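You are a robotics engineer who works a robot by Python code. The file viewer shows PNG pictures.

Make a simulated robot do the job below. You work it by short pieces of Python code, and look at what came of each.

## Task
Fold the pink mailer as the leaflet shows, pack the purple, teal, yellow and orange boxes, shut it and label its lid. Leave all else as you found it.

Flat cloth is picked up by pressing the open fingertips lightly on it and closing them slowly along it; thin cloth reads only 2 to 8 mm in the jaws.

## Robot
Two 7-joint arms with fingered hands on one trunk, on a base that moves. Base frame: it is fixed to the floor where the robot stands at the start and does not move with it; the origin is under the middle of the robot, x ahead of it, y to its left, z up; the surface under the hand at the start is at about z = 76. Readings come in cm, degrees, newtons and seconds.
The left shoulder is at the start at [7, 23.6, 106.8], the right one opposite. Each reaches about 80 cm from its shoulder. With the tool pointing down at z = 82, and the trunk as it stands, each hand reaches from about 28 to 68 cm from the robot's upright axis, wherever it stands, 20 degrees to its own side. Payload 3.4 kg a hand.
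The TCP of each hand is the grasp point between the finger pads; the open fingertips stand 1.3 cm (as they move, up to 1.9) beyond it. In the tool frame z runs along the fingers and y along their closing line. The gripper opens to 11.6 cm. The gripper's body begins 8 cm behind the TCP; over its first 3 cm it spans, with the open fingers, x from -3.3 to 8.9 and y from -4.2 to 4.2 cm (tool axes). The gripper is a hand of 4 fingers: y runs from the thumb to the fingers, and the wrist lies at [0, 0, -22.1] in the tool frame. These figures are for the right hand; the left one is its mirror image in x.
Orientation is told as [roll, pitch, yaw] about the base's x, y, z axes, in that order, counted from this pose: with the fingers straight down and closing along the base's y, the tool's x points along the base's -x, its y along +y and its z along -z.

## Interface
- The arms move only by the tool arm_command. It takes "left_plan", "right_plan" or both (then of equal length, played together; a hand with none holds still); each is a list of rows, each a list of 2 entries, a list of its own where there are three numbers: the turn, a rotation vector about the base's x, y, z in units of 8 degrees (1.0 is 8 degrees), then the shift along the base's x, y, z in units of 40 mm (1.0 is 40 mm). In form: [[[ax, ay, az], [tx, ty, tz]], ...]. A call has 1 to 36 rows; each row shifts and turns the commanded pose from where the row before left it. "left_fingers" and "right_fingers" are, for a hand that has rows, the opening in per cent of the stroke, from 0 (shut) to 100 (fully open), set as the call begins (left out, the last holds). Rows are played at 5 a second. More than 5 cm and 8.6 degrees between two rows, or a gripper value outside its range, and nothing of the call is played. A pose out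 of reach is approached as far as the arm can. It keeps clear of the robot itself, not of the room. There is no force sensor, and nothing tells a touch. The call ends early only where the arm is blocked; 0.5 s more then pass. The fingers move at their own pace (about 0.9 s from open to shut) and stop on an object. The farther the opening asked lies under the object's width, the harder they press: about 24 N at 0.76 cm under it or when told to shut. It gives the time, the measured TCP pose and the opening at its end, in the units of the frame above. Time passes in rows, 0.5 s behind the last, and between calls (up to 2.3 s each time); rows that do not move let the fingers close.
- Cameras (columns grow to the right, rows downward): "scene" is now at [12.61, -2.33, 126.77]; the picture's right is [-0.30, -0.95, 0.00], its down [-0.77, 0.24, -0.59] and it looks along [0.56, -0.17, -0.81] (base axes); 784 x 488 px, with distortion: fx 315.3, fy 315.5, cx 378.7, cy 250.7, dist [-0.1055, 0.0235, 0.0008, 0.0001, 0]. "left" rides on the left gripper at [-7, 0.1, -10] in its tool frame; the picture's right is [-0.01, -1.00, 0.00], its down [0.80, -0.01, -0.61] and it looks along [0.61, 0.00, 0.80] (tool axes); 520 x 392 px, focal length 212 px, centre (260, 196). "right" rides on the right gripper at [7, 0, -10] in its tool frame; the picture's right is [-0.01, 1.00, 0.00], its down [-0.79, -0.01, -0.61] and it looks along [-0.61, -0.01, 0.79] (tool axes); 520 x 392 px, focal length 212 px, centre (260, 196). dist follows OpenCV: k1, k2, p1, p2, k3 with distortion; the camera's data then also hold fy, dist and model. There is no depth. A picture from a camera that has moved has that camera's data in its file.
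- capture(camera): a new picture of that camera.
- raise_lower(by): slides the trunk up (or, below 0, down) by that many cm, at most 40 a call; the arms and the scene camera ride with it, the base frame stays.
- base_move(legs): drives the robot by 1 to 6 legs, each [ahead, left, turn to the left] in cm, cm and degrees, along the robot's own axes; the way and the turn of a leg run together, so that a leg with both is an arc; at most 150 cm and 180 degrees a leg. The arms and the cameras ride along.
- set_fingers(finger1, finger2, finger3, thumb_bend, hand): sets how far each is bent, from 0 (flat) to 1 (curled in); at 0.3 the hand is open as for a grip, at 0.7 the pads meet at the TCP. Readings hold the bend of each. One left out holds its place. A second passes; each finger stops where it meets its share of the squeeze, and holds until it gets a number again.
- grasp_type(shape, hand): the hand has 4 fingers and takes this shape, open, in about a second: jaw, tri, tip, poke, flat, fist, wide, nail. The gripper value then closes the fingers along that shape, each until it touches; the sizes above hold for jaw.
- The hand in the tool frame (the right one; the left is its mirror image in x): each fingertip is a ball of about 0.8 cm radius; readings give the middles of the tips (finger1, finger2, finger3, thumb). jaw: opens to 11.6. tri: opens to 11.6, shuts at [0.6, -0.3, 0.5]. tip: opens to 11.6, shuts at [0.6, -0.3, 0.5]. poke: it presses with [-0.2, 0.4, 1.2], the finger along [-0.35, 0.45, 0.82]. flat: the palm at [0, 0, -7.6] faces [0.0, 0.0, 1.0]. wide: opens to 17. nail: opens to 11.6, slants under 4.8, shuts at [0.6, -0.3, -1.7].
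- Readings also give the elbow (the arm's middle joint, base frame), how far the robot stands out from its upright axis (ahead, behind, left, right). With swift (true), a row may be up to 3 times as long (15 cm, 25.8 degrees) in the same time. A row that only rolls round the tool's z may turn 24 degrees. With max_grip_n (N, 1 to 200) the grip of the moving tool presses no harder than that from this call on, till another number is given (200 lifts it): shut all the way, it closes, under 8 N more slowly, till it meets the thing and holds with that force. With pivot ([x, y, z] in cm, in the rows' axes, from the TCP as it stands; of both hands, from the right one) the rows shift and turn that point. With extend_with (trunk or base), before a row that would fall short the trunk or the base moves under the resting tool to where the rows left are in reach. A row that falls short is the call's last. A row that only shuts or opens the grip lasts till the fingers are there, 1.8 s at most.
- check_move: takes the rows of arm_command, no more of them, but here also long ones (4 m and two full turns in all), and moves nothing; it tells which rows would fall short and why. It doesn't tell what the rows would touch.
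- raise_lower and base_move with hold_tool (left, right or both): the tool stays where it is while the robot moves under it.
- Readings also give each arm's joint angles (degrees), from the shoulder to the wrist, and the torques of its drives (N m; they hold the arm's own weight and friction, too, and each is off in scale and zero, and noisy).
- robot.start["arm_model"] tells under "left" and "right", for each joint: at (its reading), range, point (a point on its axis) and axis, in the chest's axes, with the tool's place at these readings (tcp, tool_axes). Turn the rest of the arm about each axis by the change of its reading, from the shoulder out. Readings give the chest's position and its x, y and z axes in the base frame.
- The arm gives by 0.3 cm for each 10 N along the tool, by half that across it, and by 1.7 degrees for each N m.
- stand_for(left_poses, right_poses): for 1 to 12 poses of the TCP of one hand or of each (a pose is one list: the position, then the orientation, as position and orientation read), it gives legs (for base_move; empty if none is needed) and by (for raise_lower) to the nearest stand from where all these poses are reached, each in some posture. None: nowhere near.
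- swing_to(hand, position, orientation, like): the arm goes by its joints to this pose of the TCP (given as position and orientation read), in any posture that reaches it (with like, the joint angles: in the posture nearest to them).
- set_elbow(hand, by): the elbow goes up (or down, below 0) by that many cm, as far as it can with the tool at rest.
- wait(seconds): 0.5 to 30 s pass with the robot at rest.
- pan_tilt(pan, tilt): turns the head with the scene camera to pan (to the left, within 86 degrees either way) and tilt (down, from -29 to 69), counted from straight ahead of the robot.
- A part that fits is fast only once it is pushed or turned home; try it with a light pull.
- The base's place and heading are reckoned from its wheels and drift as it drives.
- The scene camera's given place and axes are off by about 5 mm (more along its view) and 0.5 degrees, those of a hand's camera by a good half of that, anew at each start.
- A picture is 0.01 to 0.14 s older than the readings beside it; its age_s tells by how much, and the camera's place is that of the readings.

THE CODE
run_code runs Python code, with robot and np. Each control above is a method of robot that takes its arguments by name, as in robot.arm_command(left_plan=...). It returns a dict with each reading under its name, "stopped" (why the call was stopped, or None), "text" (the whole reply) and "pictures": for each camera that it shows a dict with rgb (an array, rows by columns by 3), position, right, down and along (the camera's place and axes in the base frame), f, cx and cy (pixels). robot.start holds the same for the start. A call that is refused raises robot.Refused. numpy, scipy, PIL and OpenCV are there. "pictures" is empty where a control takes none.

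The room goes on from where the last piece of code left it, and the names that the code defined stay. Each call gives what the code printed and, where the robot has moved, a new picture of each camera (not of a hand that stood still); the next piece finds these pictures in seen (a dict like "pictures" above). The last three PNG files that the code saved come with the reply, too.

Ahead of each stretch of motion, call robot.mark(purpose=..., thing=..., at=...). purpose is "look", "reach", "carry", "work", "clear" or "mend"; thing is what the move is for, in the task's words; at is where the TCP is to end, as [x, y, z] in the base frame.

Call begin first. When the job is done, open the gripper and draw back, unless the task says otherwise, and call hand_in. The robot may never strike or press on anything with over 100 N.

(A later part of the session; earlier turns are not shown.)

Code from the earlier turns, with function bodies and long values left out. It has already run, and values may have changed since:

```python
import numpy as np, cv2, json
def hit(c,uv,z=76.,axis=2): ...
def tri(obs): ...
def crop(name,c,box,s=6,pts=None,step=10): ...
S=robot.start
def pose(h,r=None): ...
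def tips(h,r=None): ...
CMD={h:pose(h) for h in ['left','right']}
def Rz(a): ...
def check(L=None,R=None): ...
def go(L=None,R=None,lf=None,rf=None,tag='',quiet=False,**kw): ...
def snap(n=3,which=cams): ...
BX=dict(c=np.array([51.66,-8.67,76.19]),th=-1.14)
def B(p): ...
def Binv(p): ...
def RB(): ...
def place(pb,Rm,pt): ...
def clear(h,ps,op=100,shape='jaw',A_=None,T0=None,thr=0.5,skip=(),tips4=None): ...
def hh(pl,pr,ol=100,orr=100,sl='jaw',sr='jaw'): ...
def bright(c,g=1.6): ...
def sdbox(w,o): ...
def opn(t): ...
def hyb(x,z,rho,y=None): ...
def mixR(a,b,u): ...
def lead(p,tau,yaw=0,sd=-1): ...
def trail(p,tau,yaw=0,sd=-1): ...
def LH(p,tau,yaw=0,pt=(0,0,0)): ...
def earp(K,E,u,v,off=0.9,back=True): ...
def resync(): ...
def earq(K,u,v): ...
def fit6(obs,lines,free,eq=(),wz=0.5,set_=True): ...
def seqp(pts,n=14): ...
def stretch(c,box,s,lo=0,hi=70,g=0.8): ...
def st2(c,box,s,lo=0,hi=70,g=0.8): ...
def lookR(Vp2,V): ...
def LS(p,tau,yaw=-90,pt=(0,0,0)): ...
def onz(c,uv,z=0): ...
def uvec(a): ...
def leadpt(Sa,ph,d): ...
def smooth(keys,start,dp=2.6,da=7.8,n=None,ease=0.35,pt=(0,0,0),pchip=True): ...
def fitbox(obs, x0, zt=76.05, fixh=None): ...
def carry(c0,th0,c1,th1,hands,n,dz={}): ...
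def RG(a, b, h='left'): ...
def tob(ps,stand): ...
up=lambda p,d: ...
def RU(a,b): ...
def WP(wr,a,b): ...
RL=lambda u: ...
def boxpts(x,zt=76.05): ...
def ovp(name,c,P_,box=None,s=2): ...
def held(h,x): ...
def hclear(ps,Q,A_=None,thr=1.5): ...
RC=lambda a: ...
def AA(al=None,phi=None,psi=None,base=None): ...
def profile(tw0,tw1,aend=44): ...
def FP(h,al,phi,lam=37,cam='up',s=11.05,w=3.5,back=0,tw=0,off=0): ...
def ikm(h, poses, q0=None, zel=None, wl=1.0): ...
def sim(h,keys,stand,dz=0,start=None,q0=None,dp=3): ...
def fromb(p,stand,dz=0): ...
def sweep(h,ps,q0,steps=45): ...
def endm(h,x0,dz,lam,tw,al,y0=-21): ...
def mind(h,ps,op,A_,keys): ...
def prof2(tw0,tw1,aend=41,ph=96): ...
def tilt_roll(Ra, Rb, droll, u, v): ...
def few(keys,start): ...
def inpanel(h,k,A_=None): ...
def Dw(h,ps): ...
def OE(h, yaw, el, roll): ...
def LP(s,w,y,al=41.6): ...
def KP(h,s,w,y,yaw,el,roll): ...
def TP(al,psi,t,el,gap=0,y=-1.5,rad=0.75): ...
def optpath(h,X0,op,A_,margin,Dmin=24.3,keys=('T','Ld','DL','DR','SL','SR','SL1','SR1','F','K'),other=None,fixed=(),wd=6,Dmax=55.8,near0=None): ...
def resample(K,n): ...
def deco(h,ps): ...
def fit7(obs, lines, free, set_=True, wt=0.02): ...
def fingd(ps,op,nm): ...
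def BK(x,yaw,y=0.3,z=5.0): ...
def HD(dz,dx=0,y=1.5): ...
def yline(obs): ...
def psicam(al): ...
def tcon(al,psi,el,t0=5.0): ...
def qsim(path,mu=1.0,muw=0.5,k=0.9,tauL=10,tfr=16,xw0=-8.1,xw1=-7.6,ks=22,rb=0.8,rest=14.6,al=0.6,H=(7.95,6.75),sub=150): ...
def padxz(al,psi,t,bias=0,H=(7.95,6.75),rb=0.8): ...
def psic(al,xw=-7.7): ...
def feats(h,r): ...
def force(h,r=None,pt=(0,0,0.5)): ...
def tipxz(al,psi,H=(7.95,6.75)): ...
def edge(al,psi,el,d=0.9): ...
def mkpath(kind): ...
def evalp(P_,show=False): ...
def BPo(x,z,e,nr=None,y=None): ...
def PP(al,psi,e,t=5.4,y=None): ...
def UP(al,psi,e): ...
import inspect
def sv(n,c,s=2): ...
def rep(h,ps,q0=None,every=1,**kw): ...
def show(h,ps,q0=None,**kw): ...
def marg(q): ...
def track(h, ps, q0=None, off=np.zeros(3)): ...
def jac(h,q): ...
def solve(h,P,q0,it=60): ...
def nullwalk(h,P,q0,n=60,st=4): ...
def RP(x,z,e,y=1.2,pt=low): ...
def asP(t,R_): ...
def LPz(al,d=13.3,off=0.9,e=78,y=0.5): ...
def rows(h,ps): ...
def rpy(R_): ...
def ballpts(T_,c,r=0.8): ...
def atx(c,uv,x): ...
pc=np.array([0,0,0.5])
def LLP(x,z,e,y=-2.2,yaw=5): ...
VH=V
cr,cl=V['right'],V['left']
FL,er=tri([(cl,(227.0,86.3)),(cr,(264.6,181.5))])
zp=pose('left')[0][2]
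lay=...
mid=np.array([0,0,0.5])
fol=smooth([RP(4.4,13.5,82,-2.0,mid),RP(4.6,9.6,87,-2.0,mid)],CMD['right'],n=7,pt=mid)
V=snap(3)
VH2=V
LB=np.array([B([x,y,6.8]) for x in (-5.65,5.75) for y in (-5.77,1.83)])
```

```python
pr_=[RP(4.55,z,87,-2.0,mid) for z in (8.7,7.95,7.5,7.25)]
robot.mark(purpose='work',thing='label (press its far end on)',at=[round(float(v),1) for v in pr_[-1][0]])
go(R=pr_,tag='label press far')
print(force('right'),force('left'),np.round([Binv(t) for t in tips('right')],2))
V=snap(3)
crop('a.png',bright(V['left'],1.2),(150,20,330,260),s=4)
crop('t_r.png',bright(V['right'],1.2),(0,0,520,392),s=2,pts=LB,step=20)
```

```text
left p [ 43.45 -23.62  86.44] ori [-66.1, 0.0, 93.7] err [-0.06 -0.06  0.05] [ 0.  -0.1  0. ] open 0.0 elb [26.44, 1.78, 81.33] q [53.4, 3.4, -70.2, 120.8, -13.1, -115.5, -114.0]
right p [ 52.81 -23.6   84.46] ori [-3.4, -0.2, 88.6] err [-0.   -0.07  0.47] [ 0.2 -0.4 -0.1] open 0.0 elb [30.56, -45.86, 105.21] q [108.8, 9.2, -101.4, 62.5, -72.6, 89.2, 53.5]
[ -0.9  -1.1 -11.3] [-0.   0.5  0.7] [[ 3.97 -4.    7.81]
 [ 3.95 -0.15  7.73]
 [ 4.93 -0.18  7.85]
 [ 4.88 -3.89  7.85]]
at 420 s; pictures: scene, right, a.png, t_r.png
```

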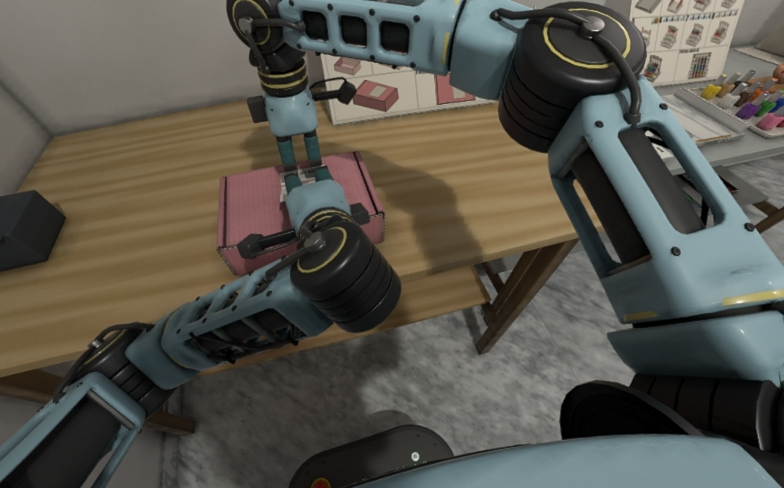

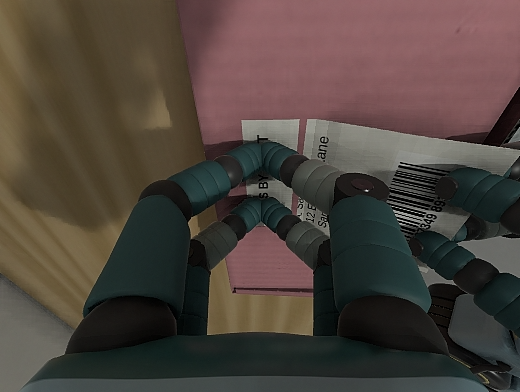

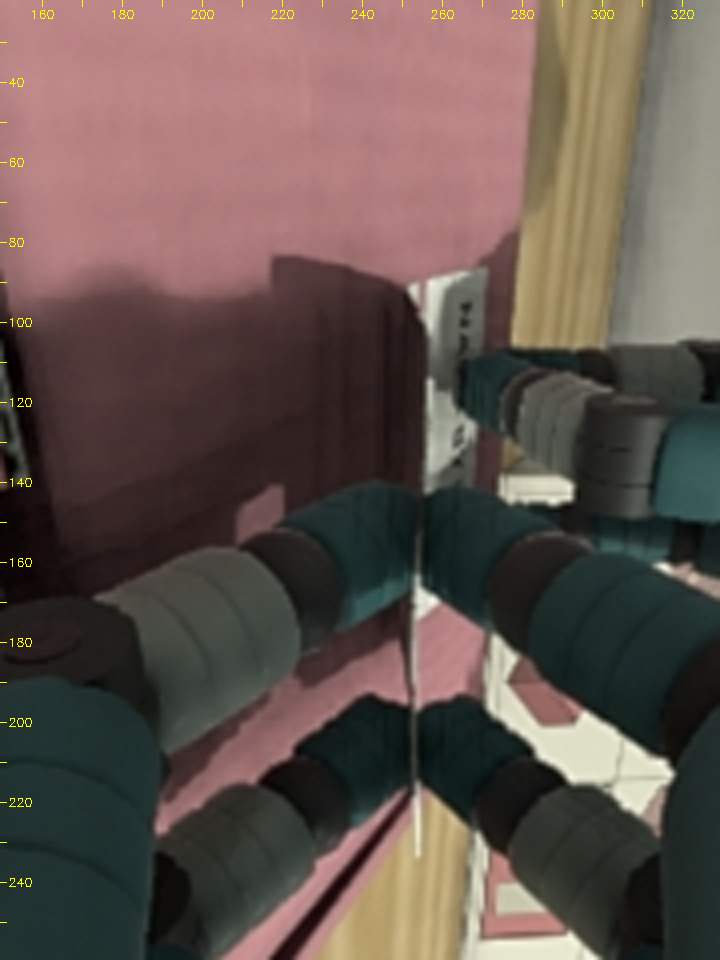

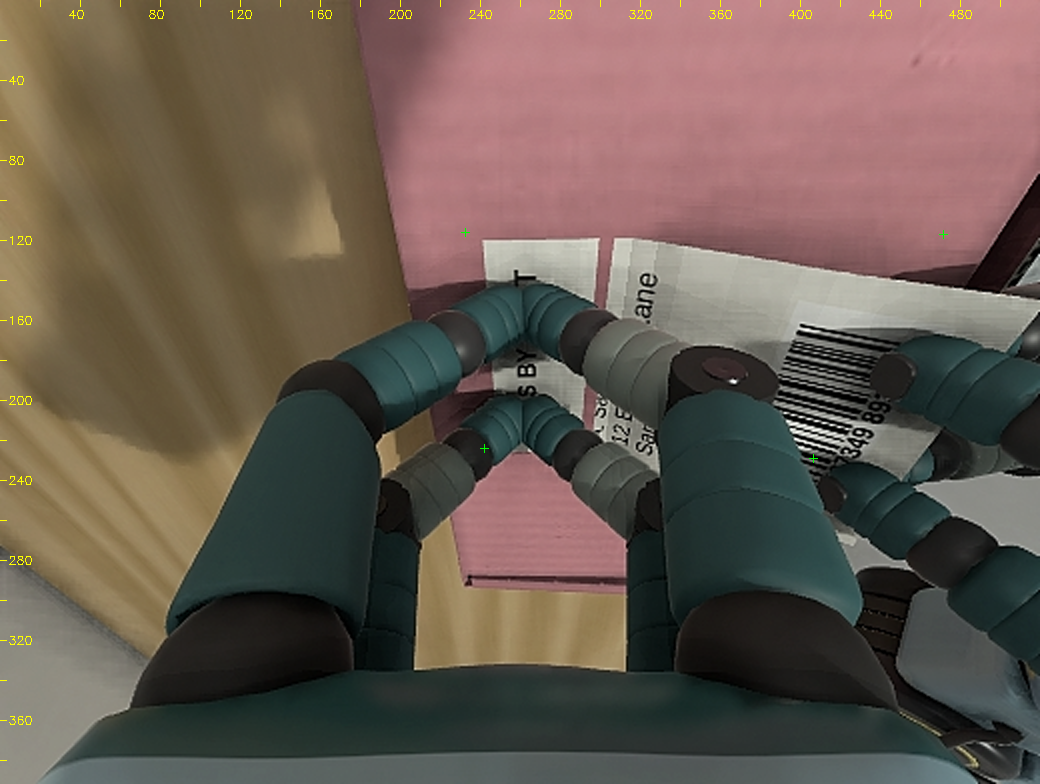

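```python
cr=V['right']
crop('a.png',bright(cr,1.2),(225,105,385,245),s=7)
crop('b.png',bright(V['left'],1.3),(235,75,295,185),s=9)
for nm,uv in dict(back1=(177.5,2),back2=(203,150),back3=(233,292),FR=(241.5,119.7),s1=(299,118.8),s2=(306.5,118.8),k=(318,119)).items():
    print(nm,[np.round(Binv(hit(cr,uv,76.24+z)[0]),2).tolist() for z in (6.8,6.95)])
c0=VH2['right']
for nm,uv in dict(back1=(193.5,2),back2=(212,138),FR=(243,109)).items():
    print('before',nm,[np.round(Binv(hit(c0,uv,76.24+z)[0]),2).tolist() for z in (6.8,6.95)])
```

```text
back1 [[7.46, -10.02, 6.8], [7.4, -10.01, 6.95]]
back2 [[7.57, -3.88, 6.8], [7.52, -3.95, 6.95]]
back3 [[7.3, 11.52, 6.8], [7.25, 11.23, 6.95]]
FR [[5.29, -5.57, 6.8], [5.26, -5.62, 6.95]]
s1 [[2.41, -5.63, 6.8], [2.43, -5.68, 6.95]]
s2 [[2.04, -5.63, 6.8], [2.06, -5.68, 6.95]]
k [[1.48, -5.63, 6.8], [1.51, -5.68, 6.95]]
before back1 [[7.58, -10.21, 6.8], [7.54, -10.19, 6.95]]
before back2 [[7.7, -3.78, 6.8], [7.66, -3.85, 6.95]]
before FR [[5.61, -5.56, 6.8], [5.59, -5.6, 6.95]]
at 420 s; pictures: a.png, b.png
```

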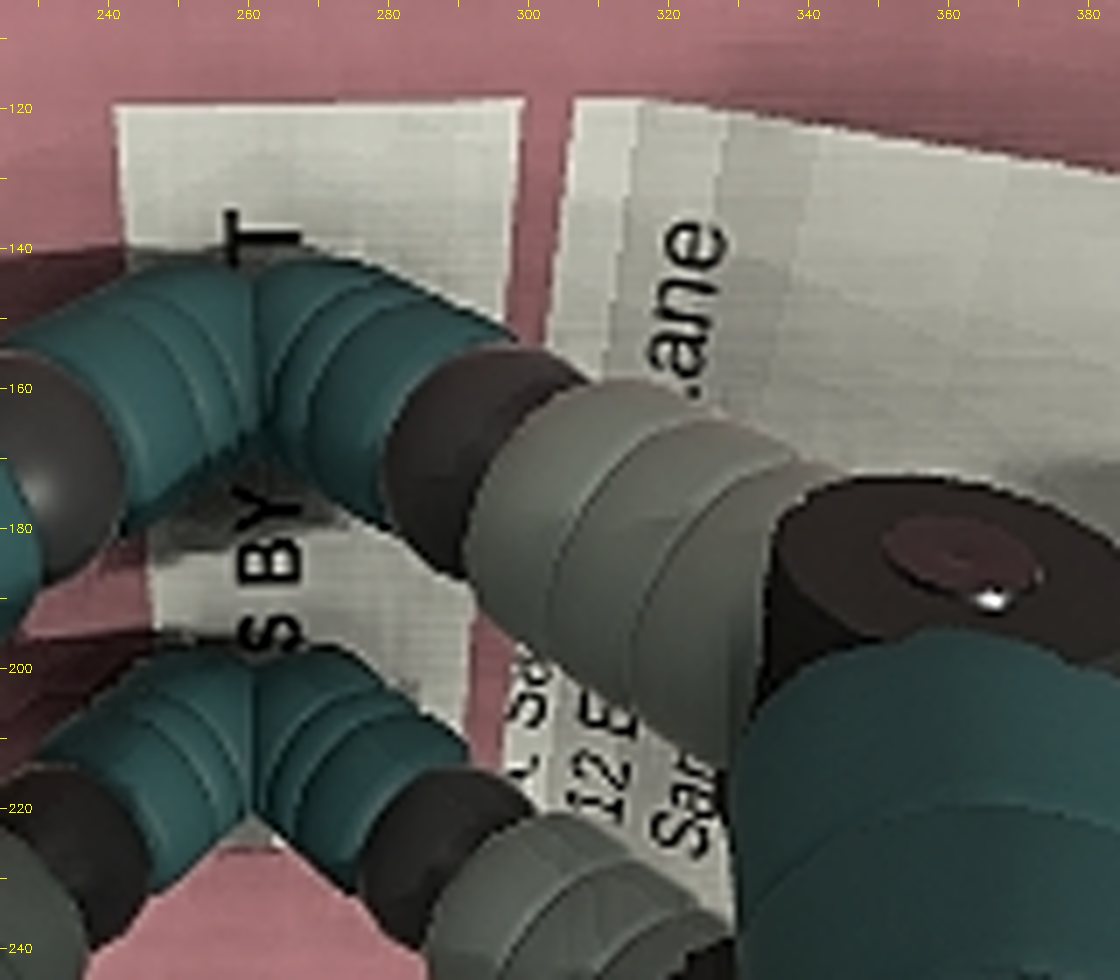

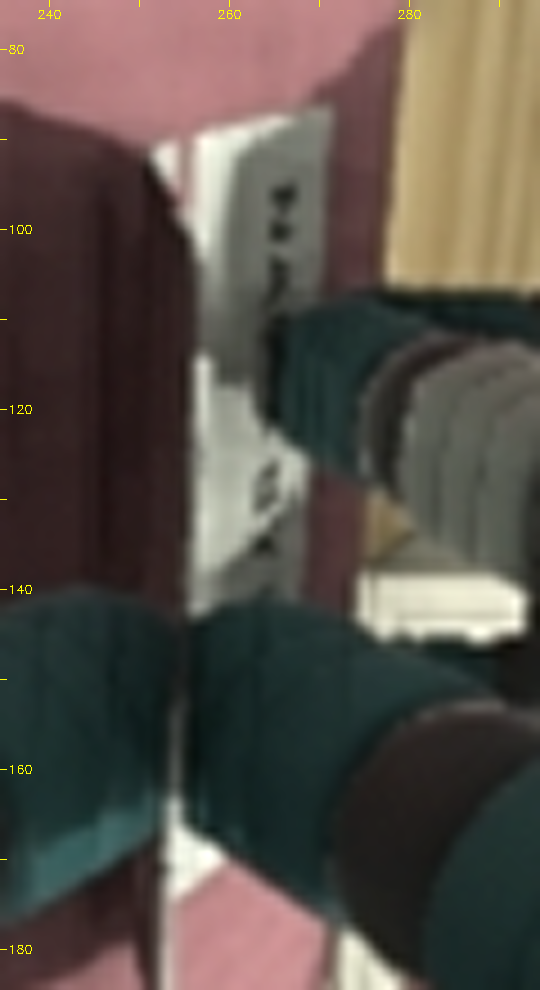

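```python
wd=[LLP(-4.4,10.0,24),LLP(-4.9,10.15,24),LLP(-5.8,10.35,24),LLP(-6.9,10.6,24),LLP(-8.0,11.0,24)]
for P in wd: print(clear('left',P,11,thr=0.9))
check(L=wd)
robot.mark(purpose='clear',thing='label',at=[round(float(v),1) for v in wd[-1][0]])
go(L=wd,lf=11,max_grip_n=200,tag='label release')
V=snap(3)
crop('a.png',bright(V['left'],1.2),(150,20,330,260),s=4)
crop('t_r.png',bright(V['right'],1.2),(0,0,520,392),s=2,pts=LB,step=20)
```

```text
F/f2mid_0.8 Ld/f1mid_0.8 Ld/f2mid_0.8 T/f2mid_0.9




every row is in reach
left fingertips at the last pose, as now bent (base frame): [[39.8, -21.5, 86.7], [40.0, -25.3, 86.6], [40.5, -25.3, 87.6], [40.3, -21.6, 87.7]]
left p [ 39.84 -23.29  87.41] ori [-66.1, 0.0, 93.7] err [ 0.01  0.18 -0.03] [ 0.  -0.1  0. ] open 1.26 elb [20.64, -2.56, 75.43] q [35.6, -5.9, -64.9, 125.8, -34.9, -115.2, -132.7]
right p [ 52.54 -23.7   84.49] ori [-3.3, -0.2, 88.8] err [-0.27 -0.17  0.5 ] [ 0.2 -0.3  0.1] open 0.0 elb [30.56, -45.86, 105.21] q [108.6, 9.1, -101.4, 62.1, -72.5, 89.4, 53.2]
at 423 s; pictures: scene, left, a.png, t_r.png
```

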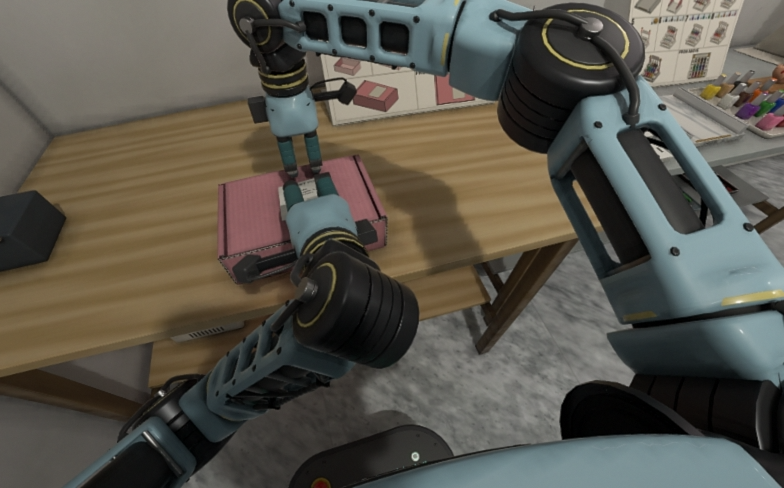

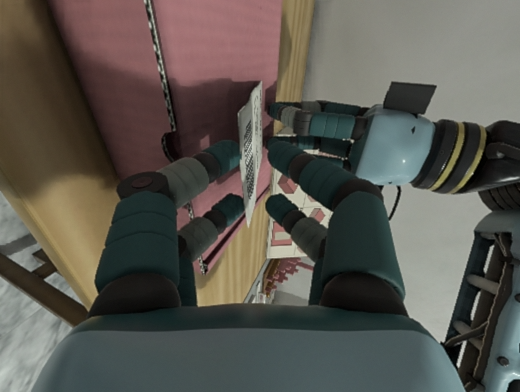

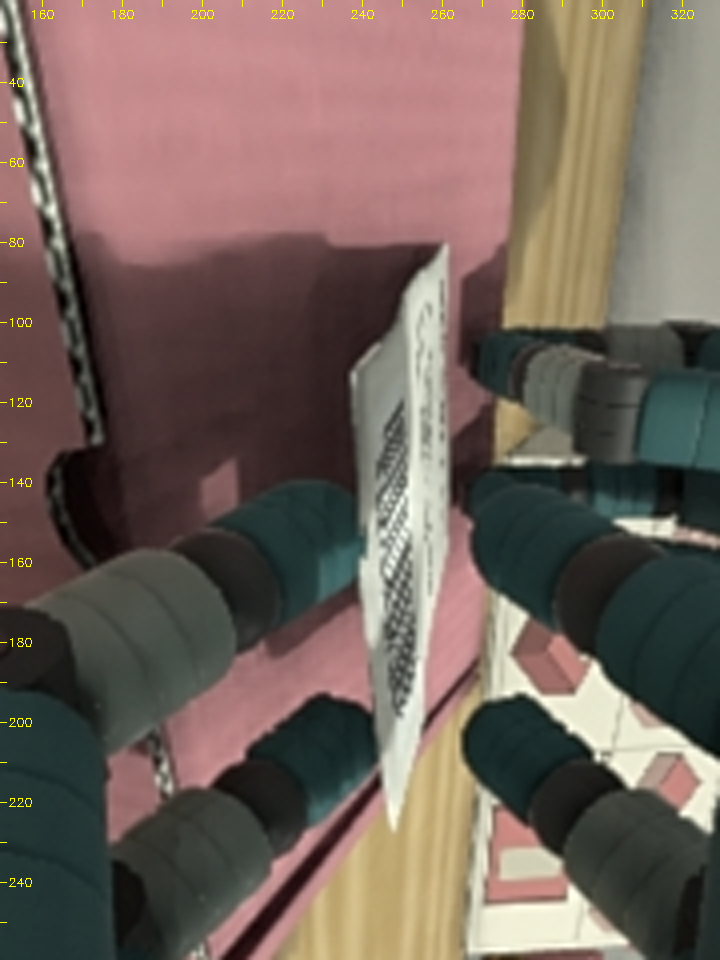

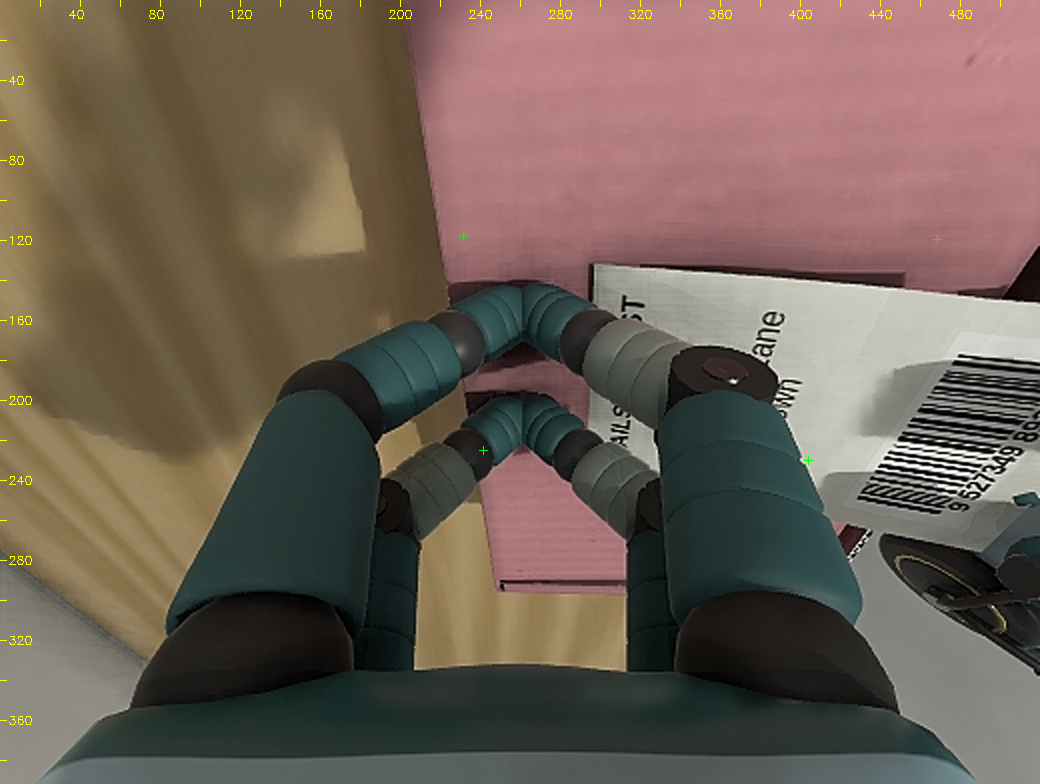

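```python
VM=V
crop('a.png',bright(V['right'],1.2),(190,0,520,310),s=4)
crop('b.png',V['scene'],(205,140,405,295),s=6)
print(force('right'),force('left'))
print(np.round([Binv(t) for t in tips('left')],2),np.round([Binv(t) for t in tips('right')],2))
```

```text
[  1.5   0.  -10.2] [0.9 0.3 0.2]
[[-8.78 -0.21  9.59]
 [-8.52 -3.97  9.61]
 [-7.22 -3.91 12.21]
 [-7.6  -0.18 12.27]] [[ 3.71 -4.11  7.84]
 [ 3.68 -0.26  7.76]
 [ 4.65 -0.28  7.88]
 [ 4.62 -3.99  7.88]]
at 423 s; pictures: a.png, b.png
```

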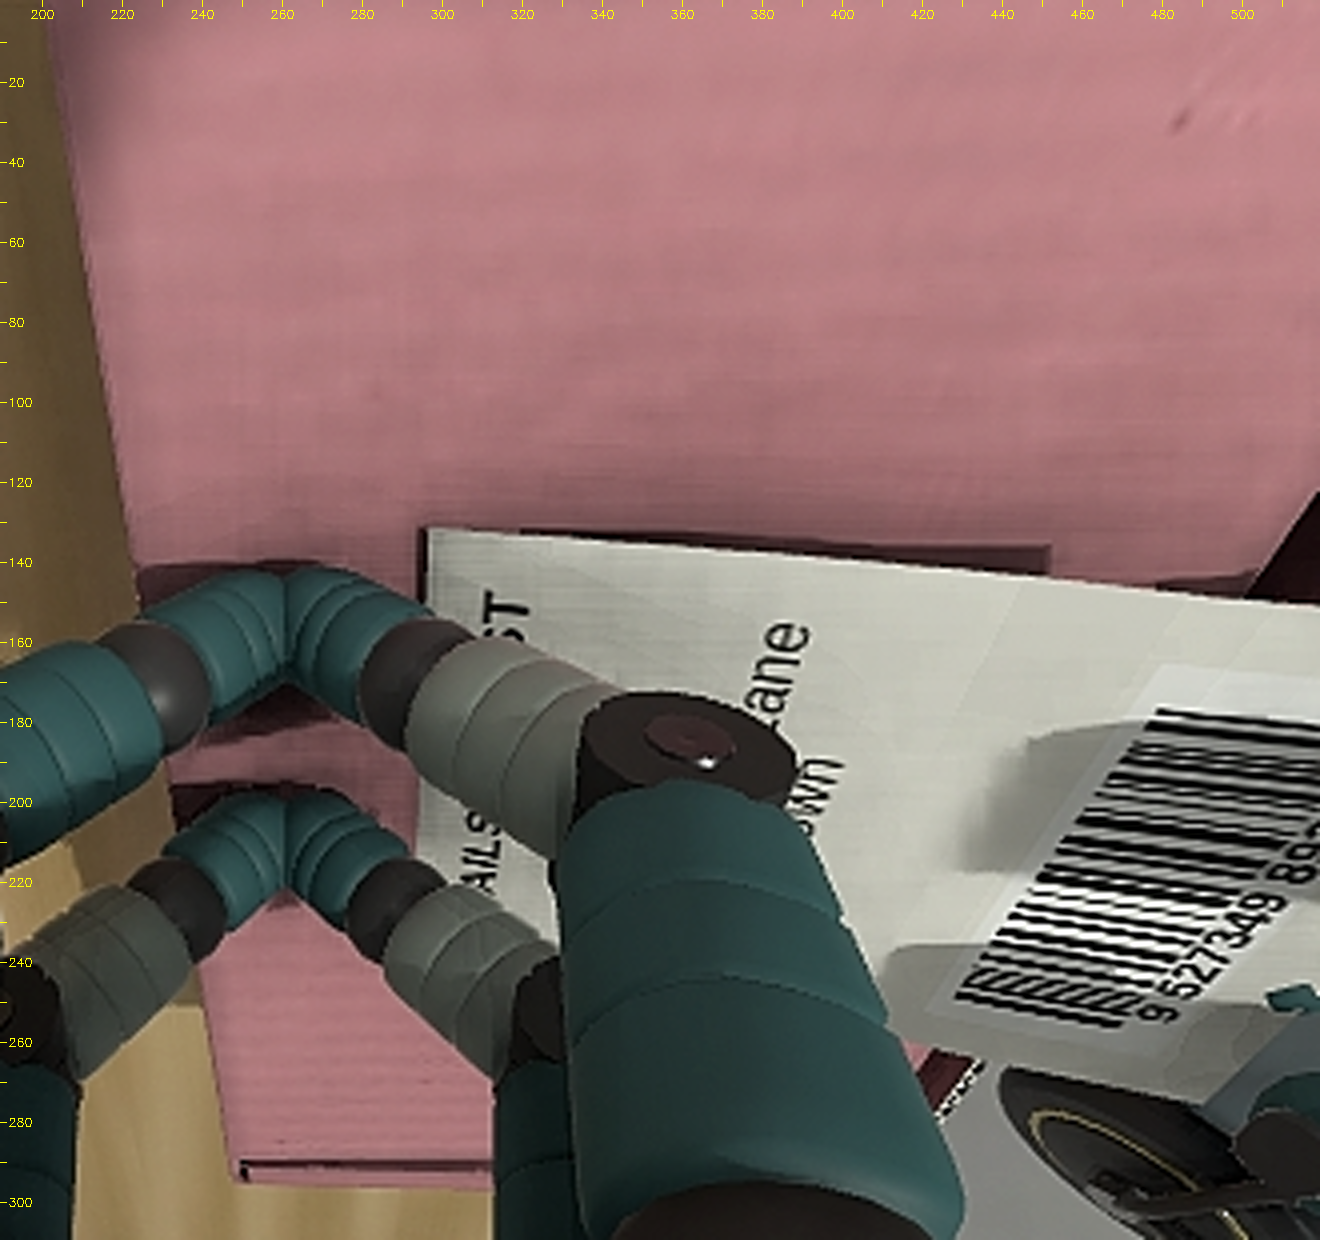

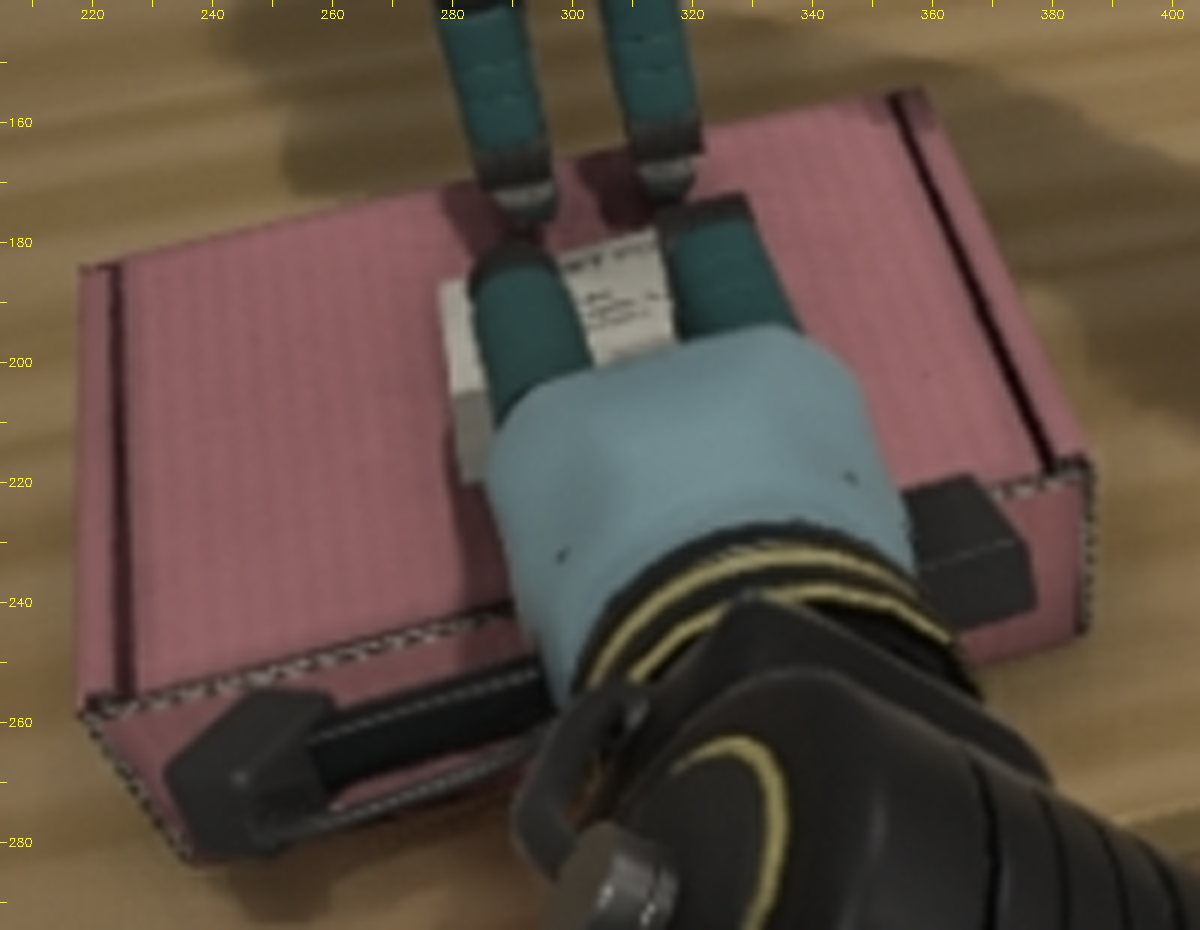

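```python
cr,cl,cs=V['right'],V['left'],V['scene']
for nm,uv in dict(back1=(201.5,2),back2=(224,145),back3=(248,295),front1=(519,123),front2=(502,148.5),leftedge=(300,289.3),FR=(296.5,131.5),shadowend=(452,135.5)).items():
    print(nm,np.round(Binv(hit(cr,uv,76.24+6.85)[0]),2))
p,er=tri([(cl,(261,80)),(cs,(277.7,186.6))]); print(np.round(Binv(p),2),er)
for z in (6.85,7.1,7.4,7.7): print(z,np.round(Binv(hit(cl,(261-3,80),76.24+z)[0]),2),np.round(Binv(hit(cs,(277.7,186.6),76.24+z)[0]),2),np.round(Binv(hit(cr,(296.5,131.5),76.24+z)[0]),2))
for nm,uv,uv0 in (('BL',(217.7,184.3),(219.3,177)),('BR',(358,154.3),(357.5,150.5)),('FLt',(217.5,258.5),(216,248.5)),('FRt',(387,216),(384,211))):
    print(nm,np.round(Binv(hit(cs,uv,76.24+6.85)[0]),2),np.round(Binv(hit(VH['scene'],uv0,76.24+6.85)[0]),2))
```

```text
back1 [  6.47 -10.09   6.85]
back2 [ 6.27 -4.33  6.85]
back3 [ 5.68 11.77  6.85]
front1 [-7.98 -5.64  6.85]
front2 [-8.07 -4.34  6.85]
leftedge [ 0.65 10.22  6.85]
FR [ 2.43 -5.12  6.85]
shadowend [-5.28 -4.99  6.85]
[1.92 2.5  6.95] [0.44189568871063656, 0.22312335591121607]
6.85 [1.44 2.49 6.85] [2.08 2.55 6.85] [ 2.43 -5.12  6.85]
7.1 [0.88 2.53 7.1 ] [1.78 2.51 7.1 ] [ 2.46 -5.21  7.1 ]
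7.4 [0.2  2.59 7.4 ] [1.42 2.46 7.4 ] [ 2.49 -5.33  7.4 ]
7.7 [-0.47  2.64  7.7 ] [1.06 2.42 7.7 ] [ 2.53 -5.44  7.7 ]
BL [ 5.63 12.17  6.85] [ 7.36 11.93  6.85]
BR [  6.54 -11.63   6.85] [  7.53 -11.73   6.85]
FLt [-9.84 11.64  6.85] [-8.02 11.85  6.85]
FRt [ -8.76 -12.31   6.85] [ -7.69 -12.1    6.85]
at 423 s; pictures: none, as the robot has not moved
```

```python
BXold=dict(c=BX['c'].copy(),th=BX['th'])
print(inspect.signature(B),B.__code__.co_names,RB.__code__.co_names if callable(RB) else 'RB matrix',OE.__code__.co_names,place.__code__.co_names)
newc=B([-1.42,-0.1,0]); BX['c']=np.array([newc[0],newc[1],76.24]); BX['th']=BXold['th']+1.95
print(BX)
for nm,uv in dict(back1=(201.5,2),back2=(224,145),back3=(248,295),front1=(519,123),front2=(502,148.5),leftedge=(300,289.3),FR=(296.5,131.5)).items():
    print(nm,np.round(Binv(hit(cr,uv,76.24+6.85)[0]),2))
for nm,uv in (('BL',(217.7,184.3)),('BR',(358,154.3)),('FLt',(217.5,258.5)),('FRt',(387,216))): print(nm,np.round(Binv(hit(cs,uv,76.24+6.85)[0]),2))
print(np.round(OE('left',0,0,-90),3))
q0=np.array(S['left_joint angles'])
for e,z in ((24,9.9),(40,9.0),(55,8.5),(70,8.2),(85,8.0)):
    W=nullwalk('left',LLP(-4.6,z,e,y=-2.0,yaw=1),[79,28,-115,130,-8,-101,-70],n=50,st=5)
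    print(e,[(int(el[2]),int(q[5]),int(marg(q).min())) for q,el in W[::5] if marg(q).min()>-25])
```

```text
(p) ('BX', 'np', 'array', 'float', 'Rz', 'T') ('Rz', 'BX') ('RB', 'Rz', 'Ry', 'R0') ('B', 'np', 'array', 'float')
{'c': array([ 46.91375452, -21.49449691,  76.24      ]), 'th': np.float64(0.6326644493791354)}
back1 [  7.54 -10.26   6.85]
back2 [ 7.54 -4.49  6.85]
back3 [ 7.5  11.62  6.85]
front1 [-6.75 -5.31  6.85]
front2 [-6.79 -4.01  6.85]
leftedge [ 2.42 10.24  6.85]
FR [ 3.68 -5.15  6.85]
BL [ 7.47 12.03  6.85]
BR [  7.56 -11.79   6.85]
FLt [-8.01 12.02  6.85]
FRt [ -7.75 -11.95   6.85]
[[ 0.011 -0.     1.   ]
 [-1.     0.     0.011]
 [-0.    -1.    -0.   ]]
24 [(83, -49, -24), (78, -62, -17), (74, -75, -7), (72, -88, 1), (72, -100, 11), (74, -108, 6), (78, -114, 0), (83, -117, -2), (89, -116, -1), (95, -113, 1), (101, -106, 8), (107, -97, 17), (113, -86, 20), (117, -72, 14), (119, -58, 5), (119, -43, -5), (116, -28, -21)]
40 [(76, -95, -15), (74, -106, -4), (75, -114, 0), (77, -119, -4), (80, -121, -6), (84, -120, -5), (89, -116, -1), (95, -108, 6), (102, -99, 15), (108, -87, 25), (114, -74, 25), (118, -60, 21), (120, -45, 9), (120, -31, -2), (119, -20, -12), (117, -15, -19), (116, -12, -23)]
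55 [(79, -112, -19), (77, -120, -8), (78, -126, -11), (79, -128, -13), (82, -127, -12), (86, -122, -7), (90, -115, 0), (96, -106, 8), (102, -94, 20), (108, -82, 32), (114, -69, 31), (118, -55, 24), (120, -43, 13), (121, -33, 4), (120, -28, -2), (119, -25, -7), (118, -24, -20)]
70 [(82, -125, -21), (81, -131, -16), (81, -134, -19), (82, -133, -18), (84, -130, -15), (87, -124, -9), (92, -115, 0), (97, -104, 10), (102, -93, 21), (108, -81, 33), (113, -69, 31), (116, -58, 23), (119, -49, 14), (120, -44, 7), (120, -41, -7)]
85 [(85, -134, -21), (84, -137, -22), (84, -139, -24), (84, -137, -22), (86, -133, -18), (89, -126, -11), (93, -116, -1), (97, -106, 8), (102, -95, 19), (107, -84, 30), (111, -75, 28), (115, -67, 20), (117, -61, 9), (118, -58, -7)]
at 423 s; pictures: none, as the robot has not moved
```

```python
crop('a.png',bright(cr,1.2),(280,120,330,235),s=9)
a=Binv(hit(cr,(296.5,131.5),76.24+7.4)[0]); b=Binv(hit(cr,(293.6,212),76.24+7.05)[0]); print(np.round(a,2),np.round(b,2),np.degrees(np.arctan2(-(b[0]-a[0]),b[1]-a[1])))
a=Binv(hit(cs,(277.7,186.6),76.24+7.0)[0]); b=Binv(hit(cs,(313.8,178.0),76.24+7.35)[0]); print(np.round(a,2),np.round(b,2),np.degrees(np.arctan2(-(a[0]-b[0]),a[1]-b[1])))
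p,er=tri([(cl,(237.5-3,112)),(cs,(282,220))]); print('NL',np.round(Binv(p),2),er)
p,er=tri([(cl,(261-3,80)),(cs,(277.7,186.6))]); print('FL',np.round(Binv(p),2),er)
print(np.round([Binv(t) for t in tips('left')],2), np.round(Binv(CMD['left'][0]+CMD['left'][1]@pc),2))
crop('b.png',bright(cl,1.3),(220,70,290,240),s=7)
```

```text
[ 3.73 -5.36  7.4 ] [3.56 0.21 7.05] 1.788823246235401
[3.41 2.51 7.  ] [ 3.17 -3.32  7.35] -2.358442379667003
NL [-7.25  2.26 10.24] [1.5418966828889105, 0.5636959187940607]
FL [3.94 2.47 6.48] [1.3276839843520833, 0.715554038228461]
[[-7.36  0.14  9.59]
 [-7.23 -3.63  9.61]
 [-5.93 -3.61 12.21]
 [-6.18  0.13 12.27]] [-6.65 -1.87 11.  ]
at 423 s; pictures: a.png, b.png
```

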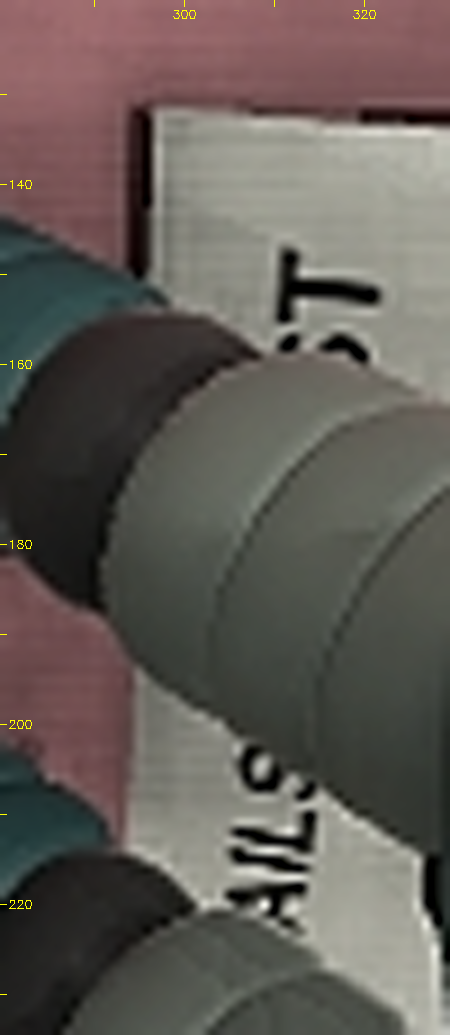

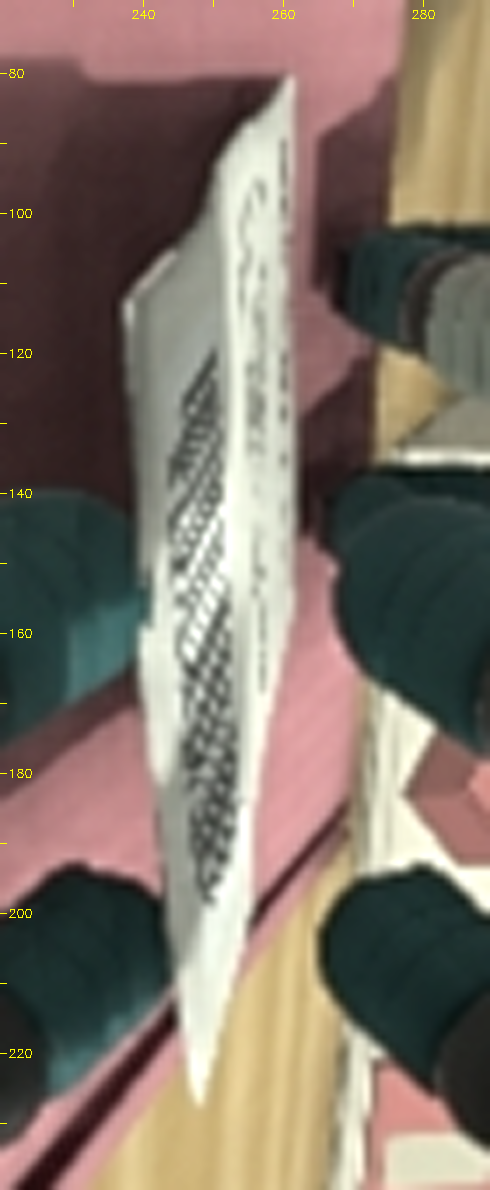

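```python
p0,R_0=CMD['left']; piv=B([-7.2,-1.55,10.3])
def mv(s):
    Rr_=Rz(-1.4*s); return (piv+Rr_@(p0-piv)+RB()@np.array([2.15,-0.35,0.0])*s,Rr_@R_0)
Ls=[mv(s) for s in (0,0.03,0.2,0.5,0.8,1.0)]
b0=Binv(CMD['right'][0]+CMD['right'][1]@mid); print(b0)
Rs=smooth([RP(b0[0]-0.1,8.6,87,b0[1],mid),RP(4.3,9.7,87,-1.95,mid)],CMD['right'],n=5,pt=mid); Rs.append(Rs[-1])
print([np.round(Binv(P[0]+P[1]@mid),2).tolist() for P in Rs],[hh(a,b,11,0) for a,b in zip(Ls,Rs)],clear('left',Ls[-1],11,thr=2))
check(L=Ls,R=Rs)
robot.mark(purpose='mend',thing='label (back onto its spot)',at=[round(float(v),1) for v in Ls[-1][0]])
go(L=Ls,R=Rs,tag='label re-lay')
V=snap(3); VM2=V
LB=np.array([B([x,y,6.9]) for x in (-5.75,5.65) for y in (-5.75,1.85)])
crop('a.png',bright(V['left'],1.2),(150,20,330,260),s=4)
crop('t_r.png',bright(V['right'],1.2),(0,0,520,392),s=2,pts=LB,step=20)
```

```text
[ 5.90189082 -2.102043    7.25      ]
[[5.89, -2.1, 7.76], [5.82, -2.1, 8.48], [5.51, -2.08, 9.08], [4.82, -2.0, 9.51], [4.3, -1.95, 9.7], [4.3, -1.95, 9.7]] ['f3tip-f1prox 6.4', 'f3tip-f1prox 6.3', 'f3tip-f1prox 5.7', 'f3tip-f1prox 4.5', 'f3tip-f1prox 3.4', 'f3tip-f1prox 3.0'] F/f1mid_1.9 F/f2mid_1.8 Ld/f1mid_1.8 Ld/f2mid_1.8 T/f1mid_1.9 T/f2mid_1.9
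every row is in reach
left fingertips at the last pose, as now bent (base frame): [[41.7, -21.9, 85.8], [41.8, -25.7, 86.0], [43.0, -25.6, 88.5], [42.9, -21.9, 88.5]]
right fingertips at the last pose, as now bent (base frame): [[50.6, -25.3, 86.0], [50.6, -21.5, 86.0], [51.5, -21.5, 86.1], [51.5, -25.2, 86.1]]
left p [ 41.87 -23.72  87.41] ori [-66.0, 0.0, 92.7] err [-0.11  0.08 -0.03] [-0.  -0.   0.4] open 1.26 elb [18.45, -3.81, 74.38] q [29.8, -8.9, -60.0, 123.6, -38.4, -107.7, -138.8]
right p [ 51.06 -23.45  86.49] ori [-2.9, 0.0, 90.7] err [-0.15 -0.05  0.05] [-0.   0.1  0.1] open 0.0 elb [30.13, -46.51, 106.17] q [111.0, 10.5, -100.0, 66.1, -71.3, 91.3, 54.0]
at 425 s; pictures: scene, right, left, a.png, t_r.png
```

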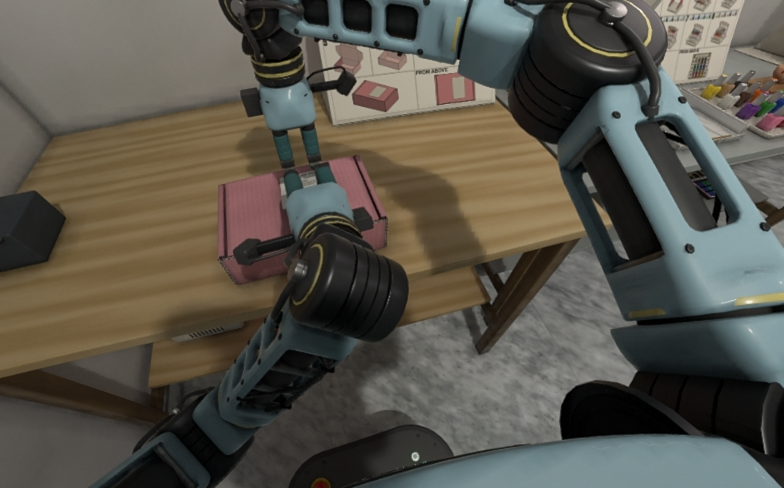

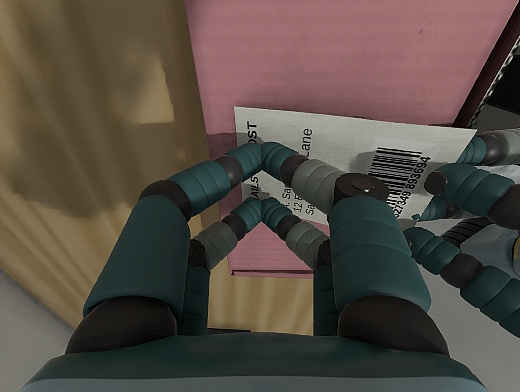

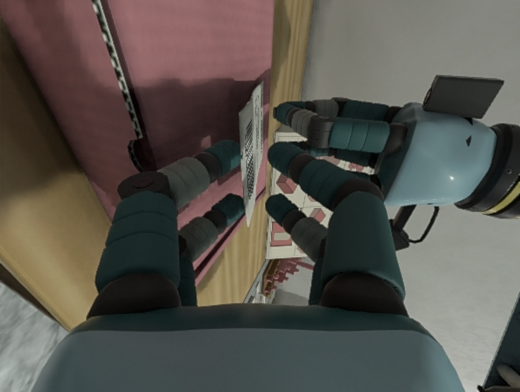

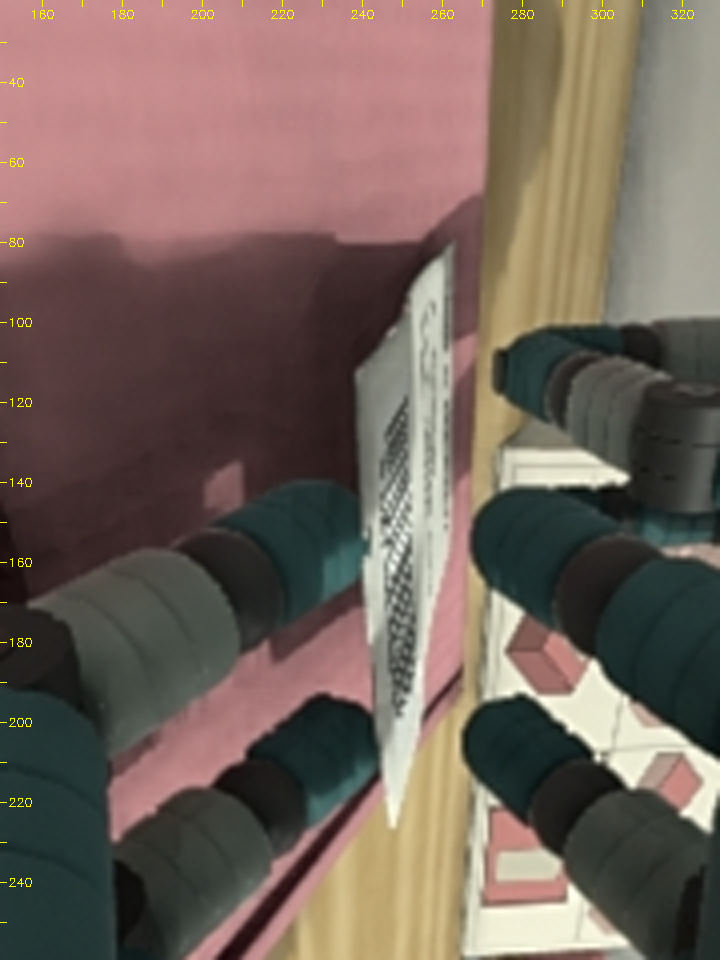

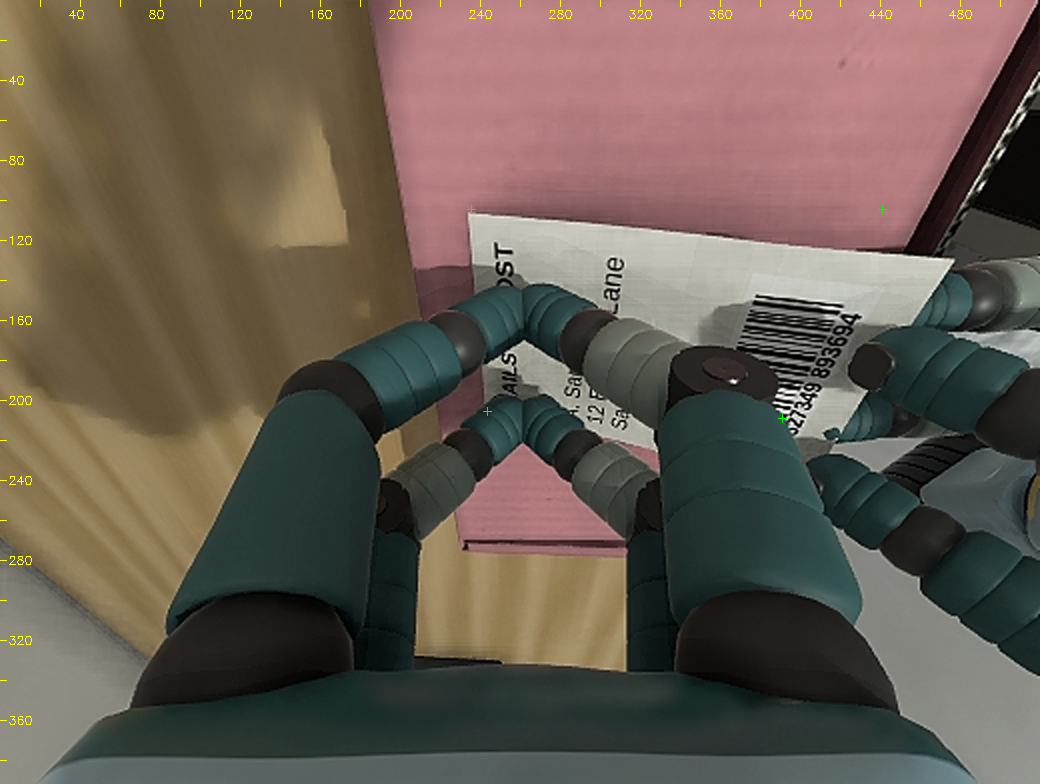

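```python
pr_=[RP(4.25,z,87,-1.95,mid) for z in (8.7,7.95,7.45,7.05)]
robot.mark(purpose='mend',thing='label (press its far end on)',at=[round(float(v),1) for v in pr_[-1][0]])
go(R=pr_,tag='label press far 2')
print(force('right'),force('left'),np.round([Binv(t) for t in tips('right')],2),np.round([Binv(t) for t in tips('left')],2),S['left_bend'])
V=snap(3)
crop('a.png',bright(V['left'],1.2),(190,60,310,250),s=6)
crop('t_r.png',bright(V['right'],1.2),(200,80,520,300),s=4,pts=LB,step=20)
```

```text
left p [ 41.89 -23.7   87.49] ori [-66.1, 0.1, 92.7] err [-0.09  0.1   0.05] [-0.1 -0.1  0.4] open 1.3 elb [18.45, -3.9, 74.62] q [29.7, -8.9, -59.9, 123.5, -38.3, -107.6, -138.7]
right p [ 50.98 -23.39  84.44] ori [-2.9, -0.2, 90.7] err [-0.18  0.01  0.65] [0.2 0.1 0.1] open 0.0 elb [30.33, -47.03, 105.09] q [109.1, 11.3, -100.8, 68.0, -72.5, 88.9, 54.8]
[ -0.1  -0.2 -12.7] [ 1.1  0.1 -0.1] [[ 3.5  -3.87  7.79]
 [ 3.47 -0.02  7.72]
 [ 4.44 -0.05  7.83]
 [ 4.41 -3.76  7.83]] [[-5.33 -0.19  9.6 ]
 [-5.22 -4.06  9.7 ]
 [-3.92 -4.06 12.29]
 [-4.1  -0.31 12.35]] [0.65, 0.66, 0.66, 0.66]
at 427 s; pictures: scene, right, a.png, t_r.png
```

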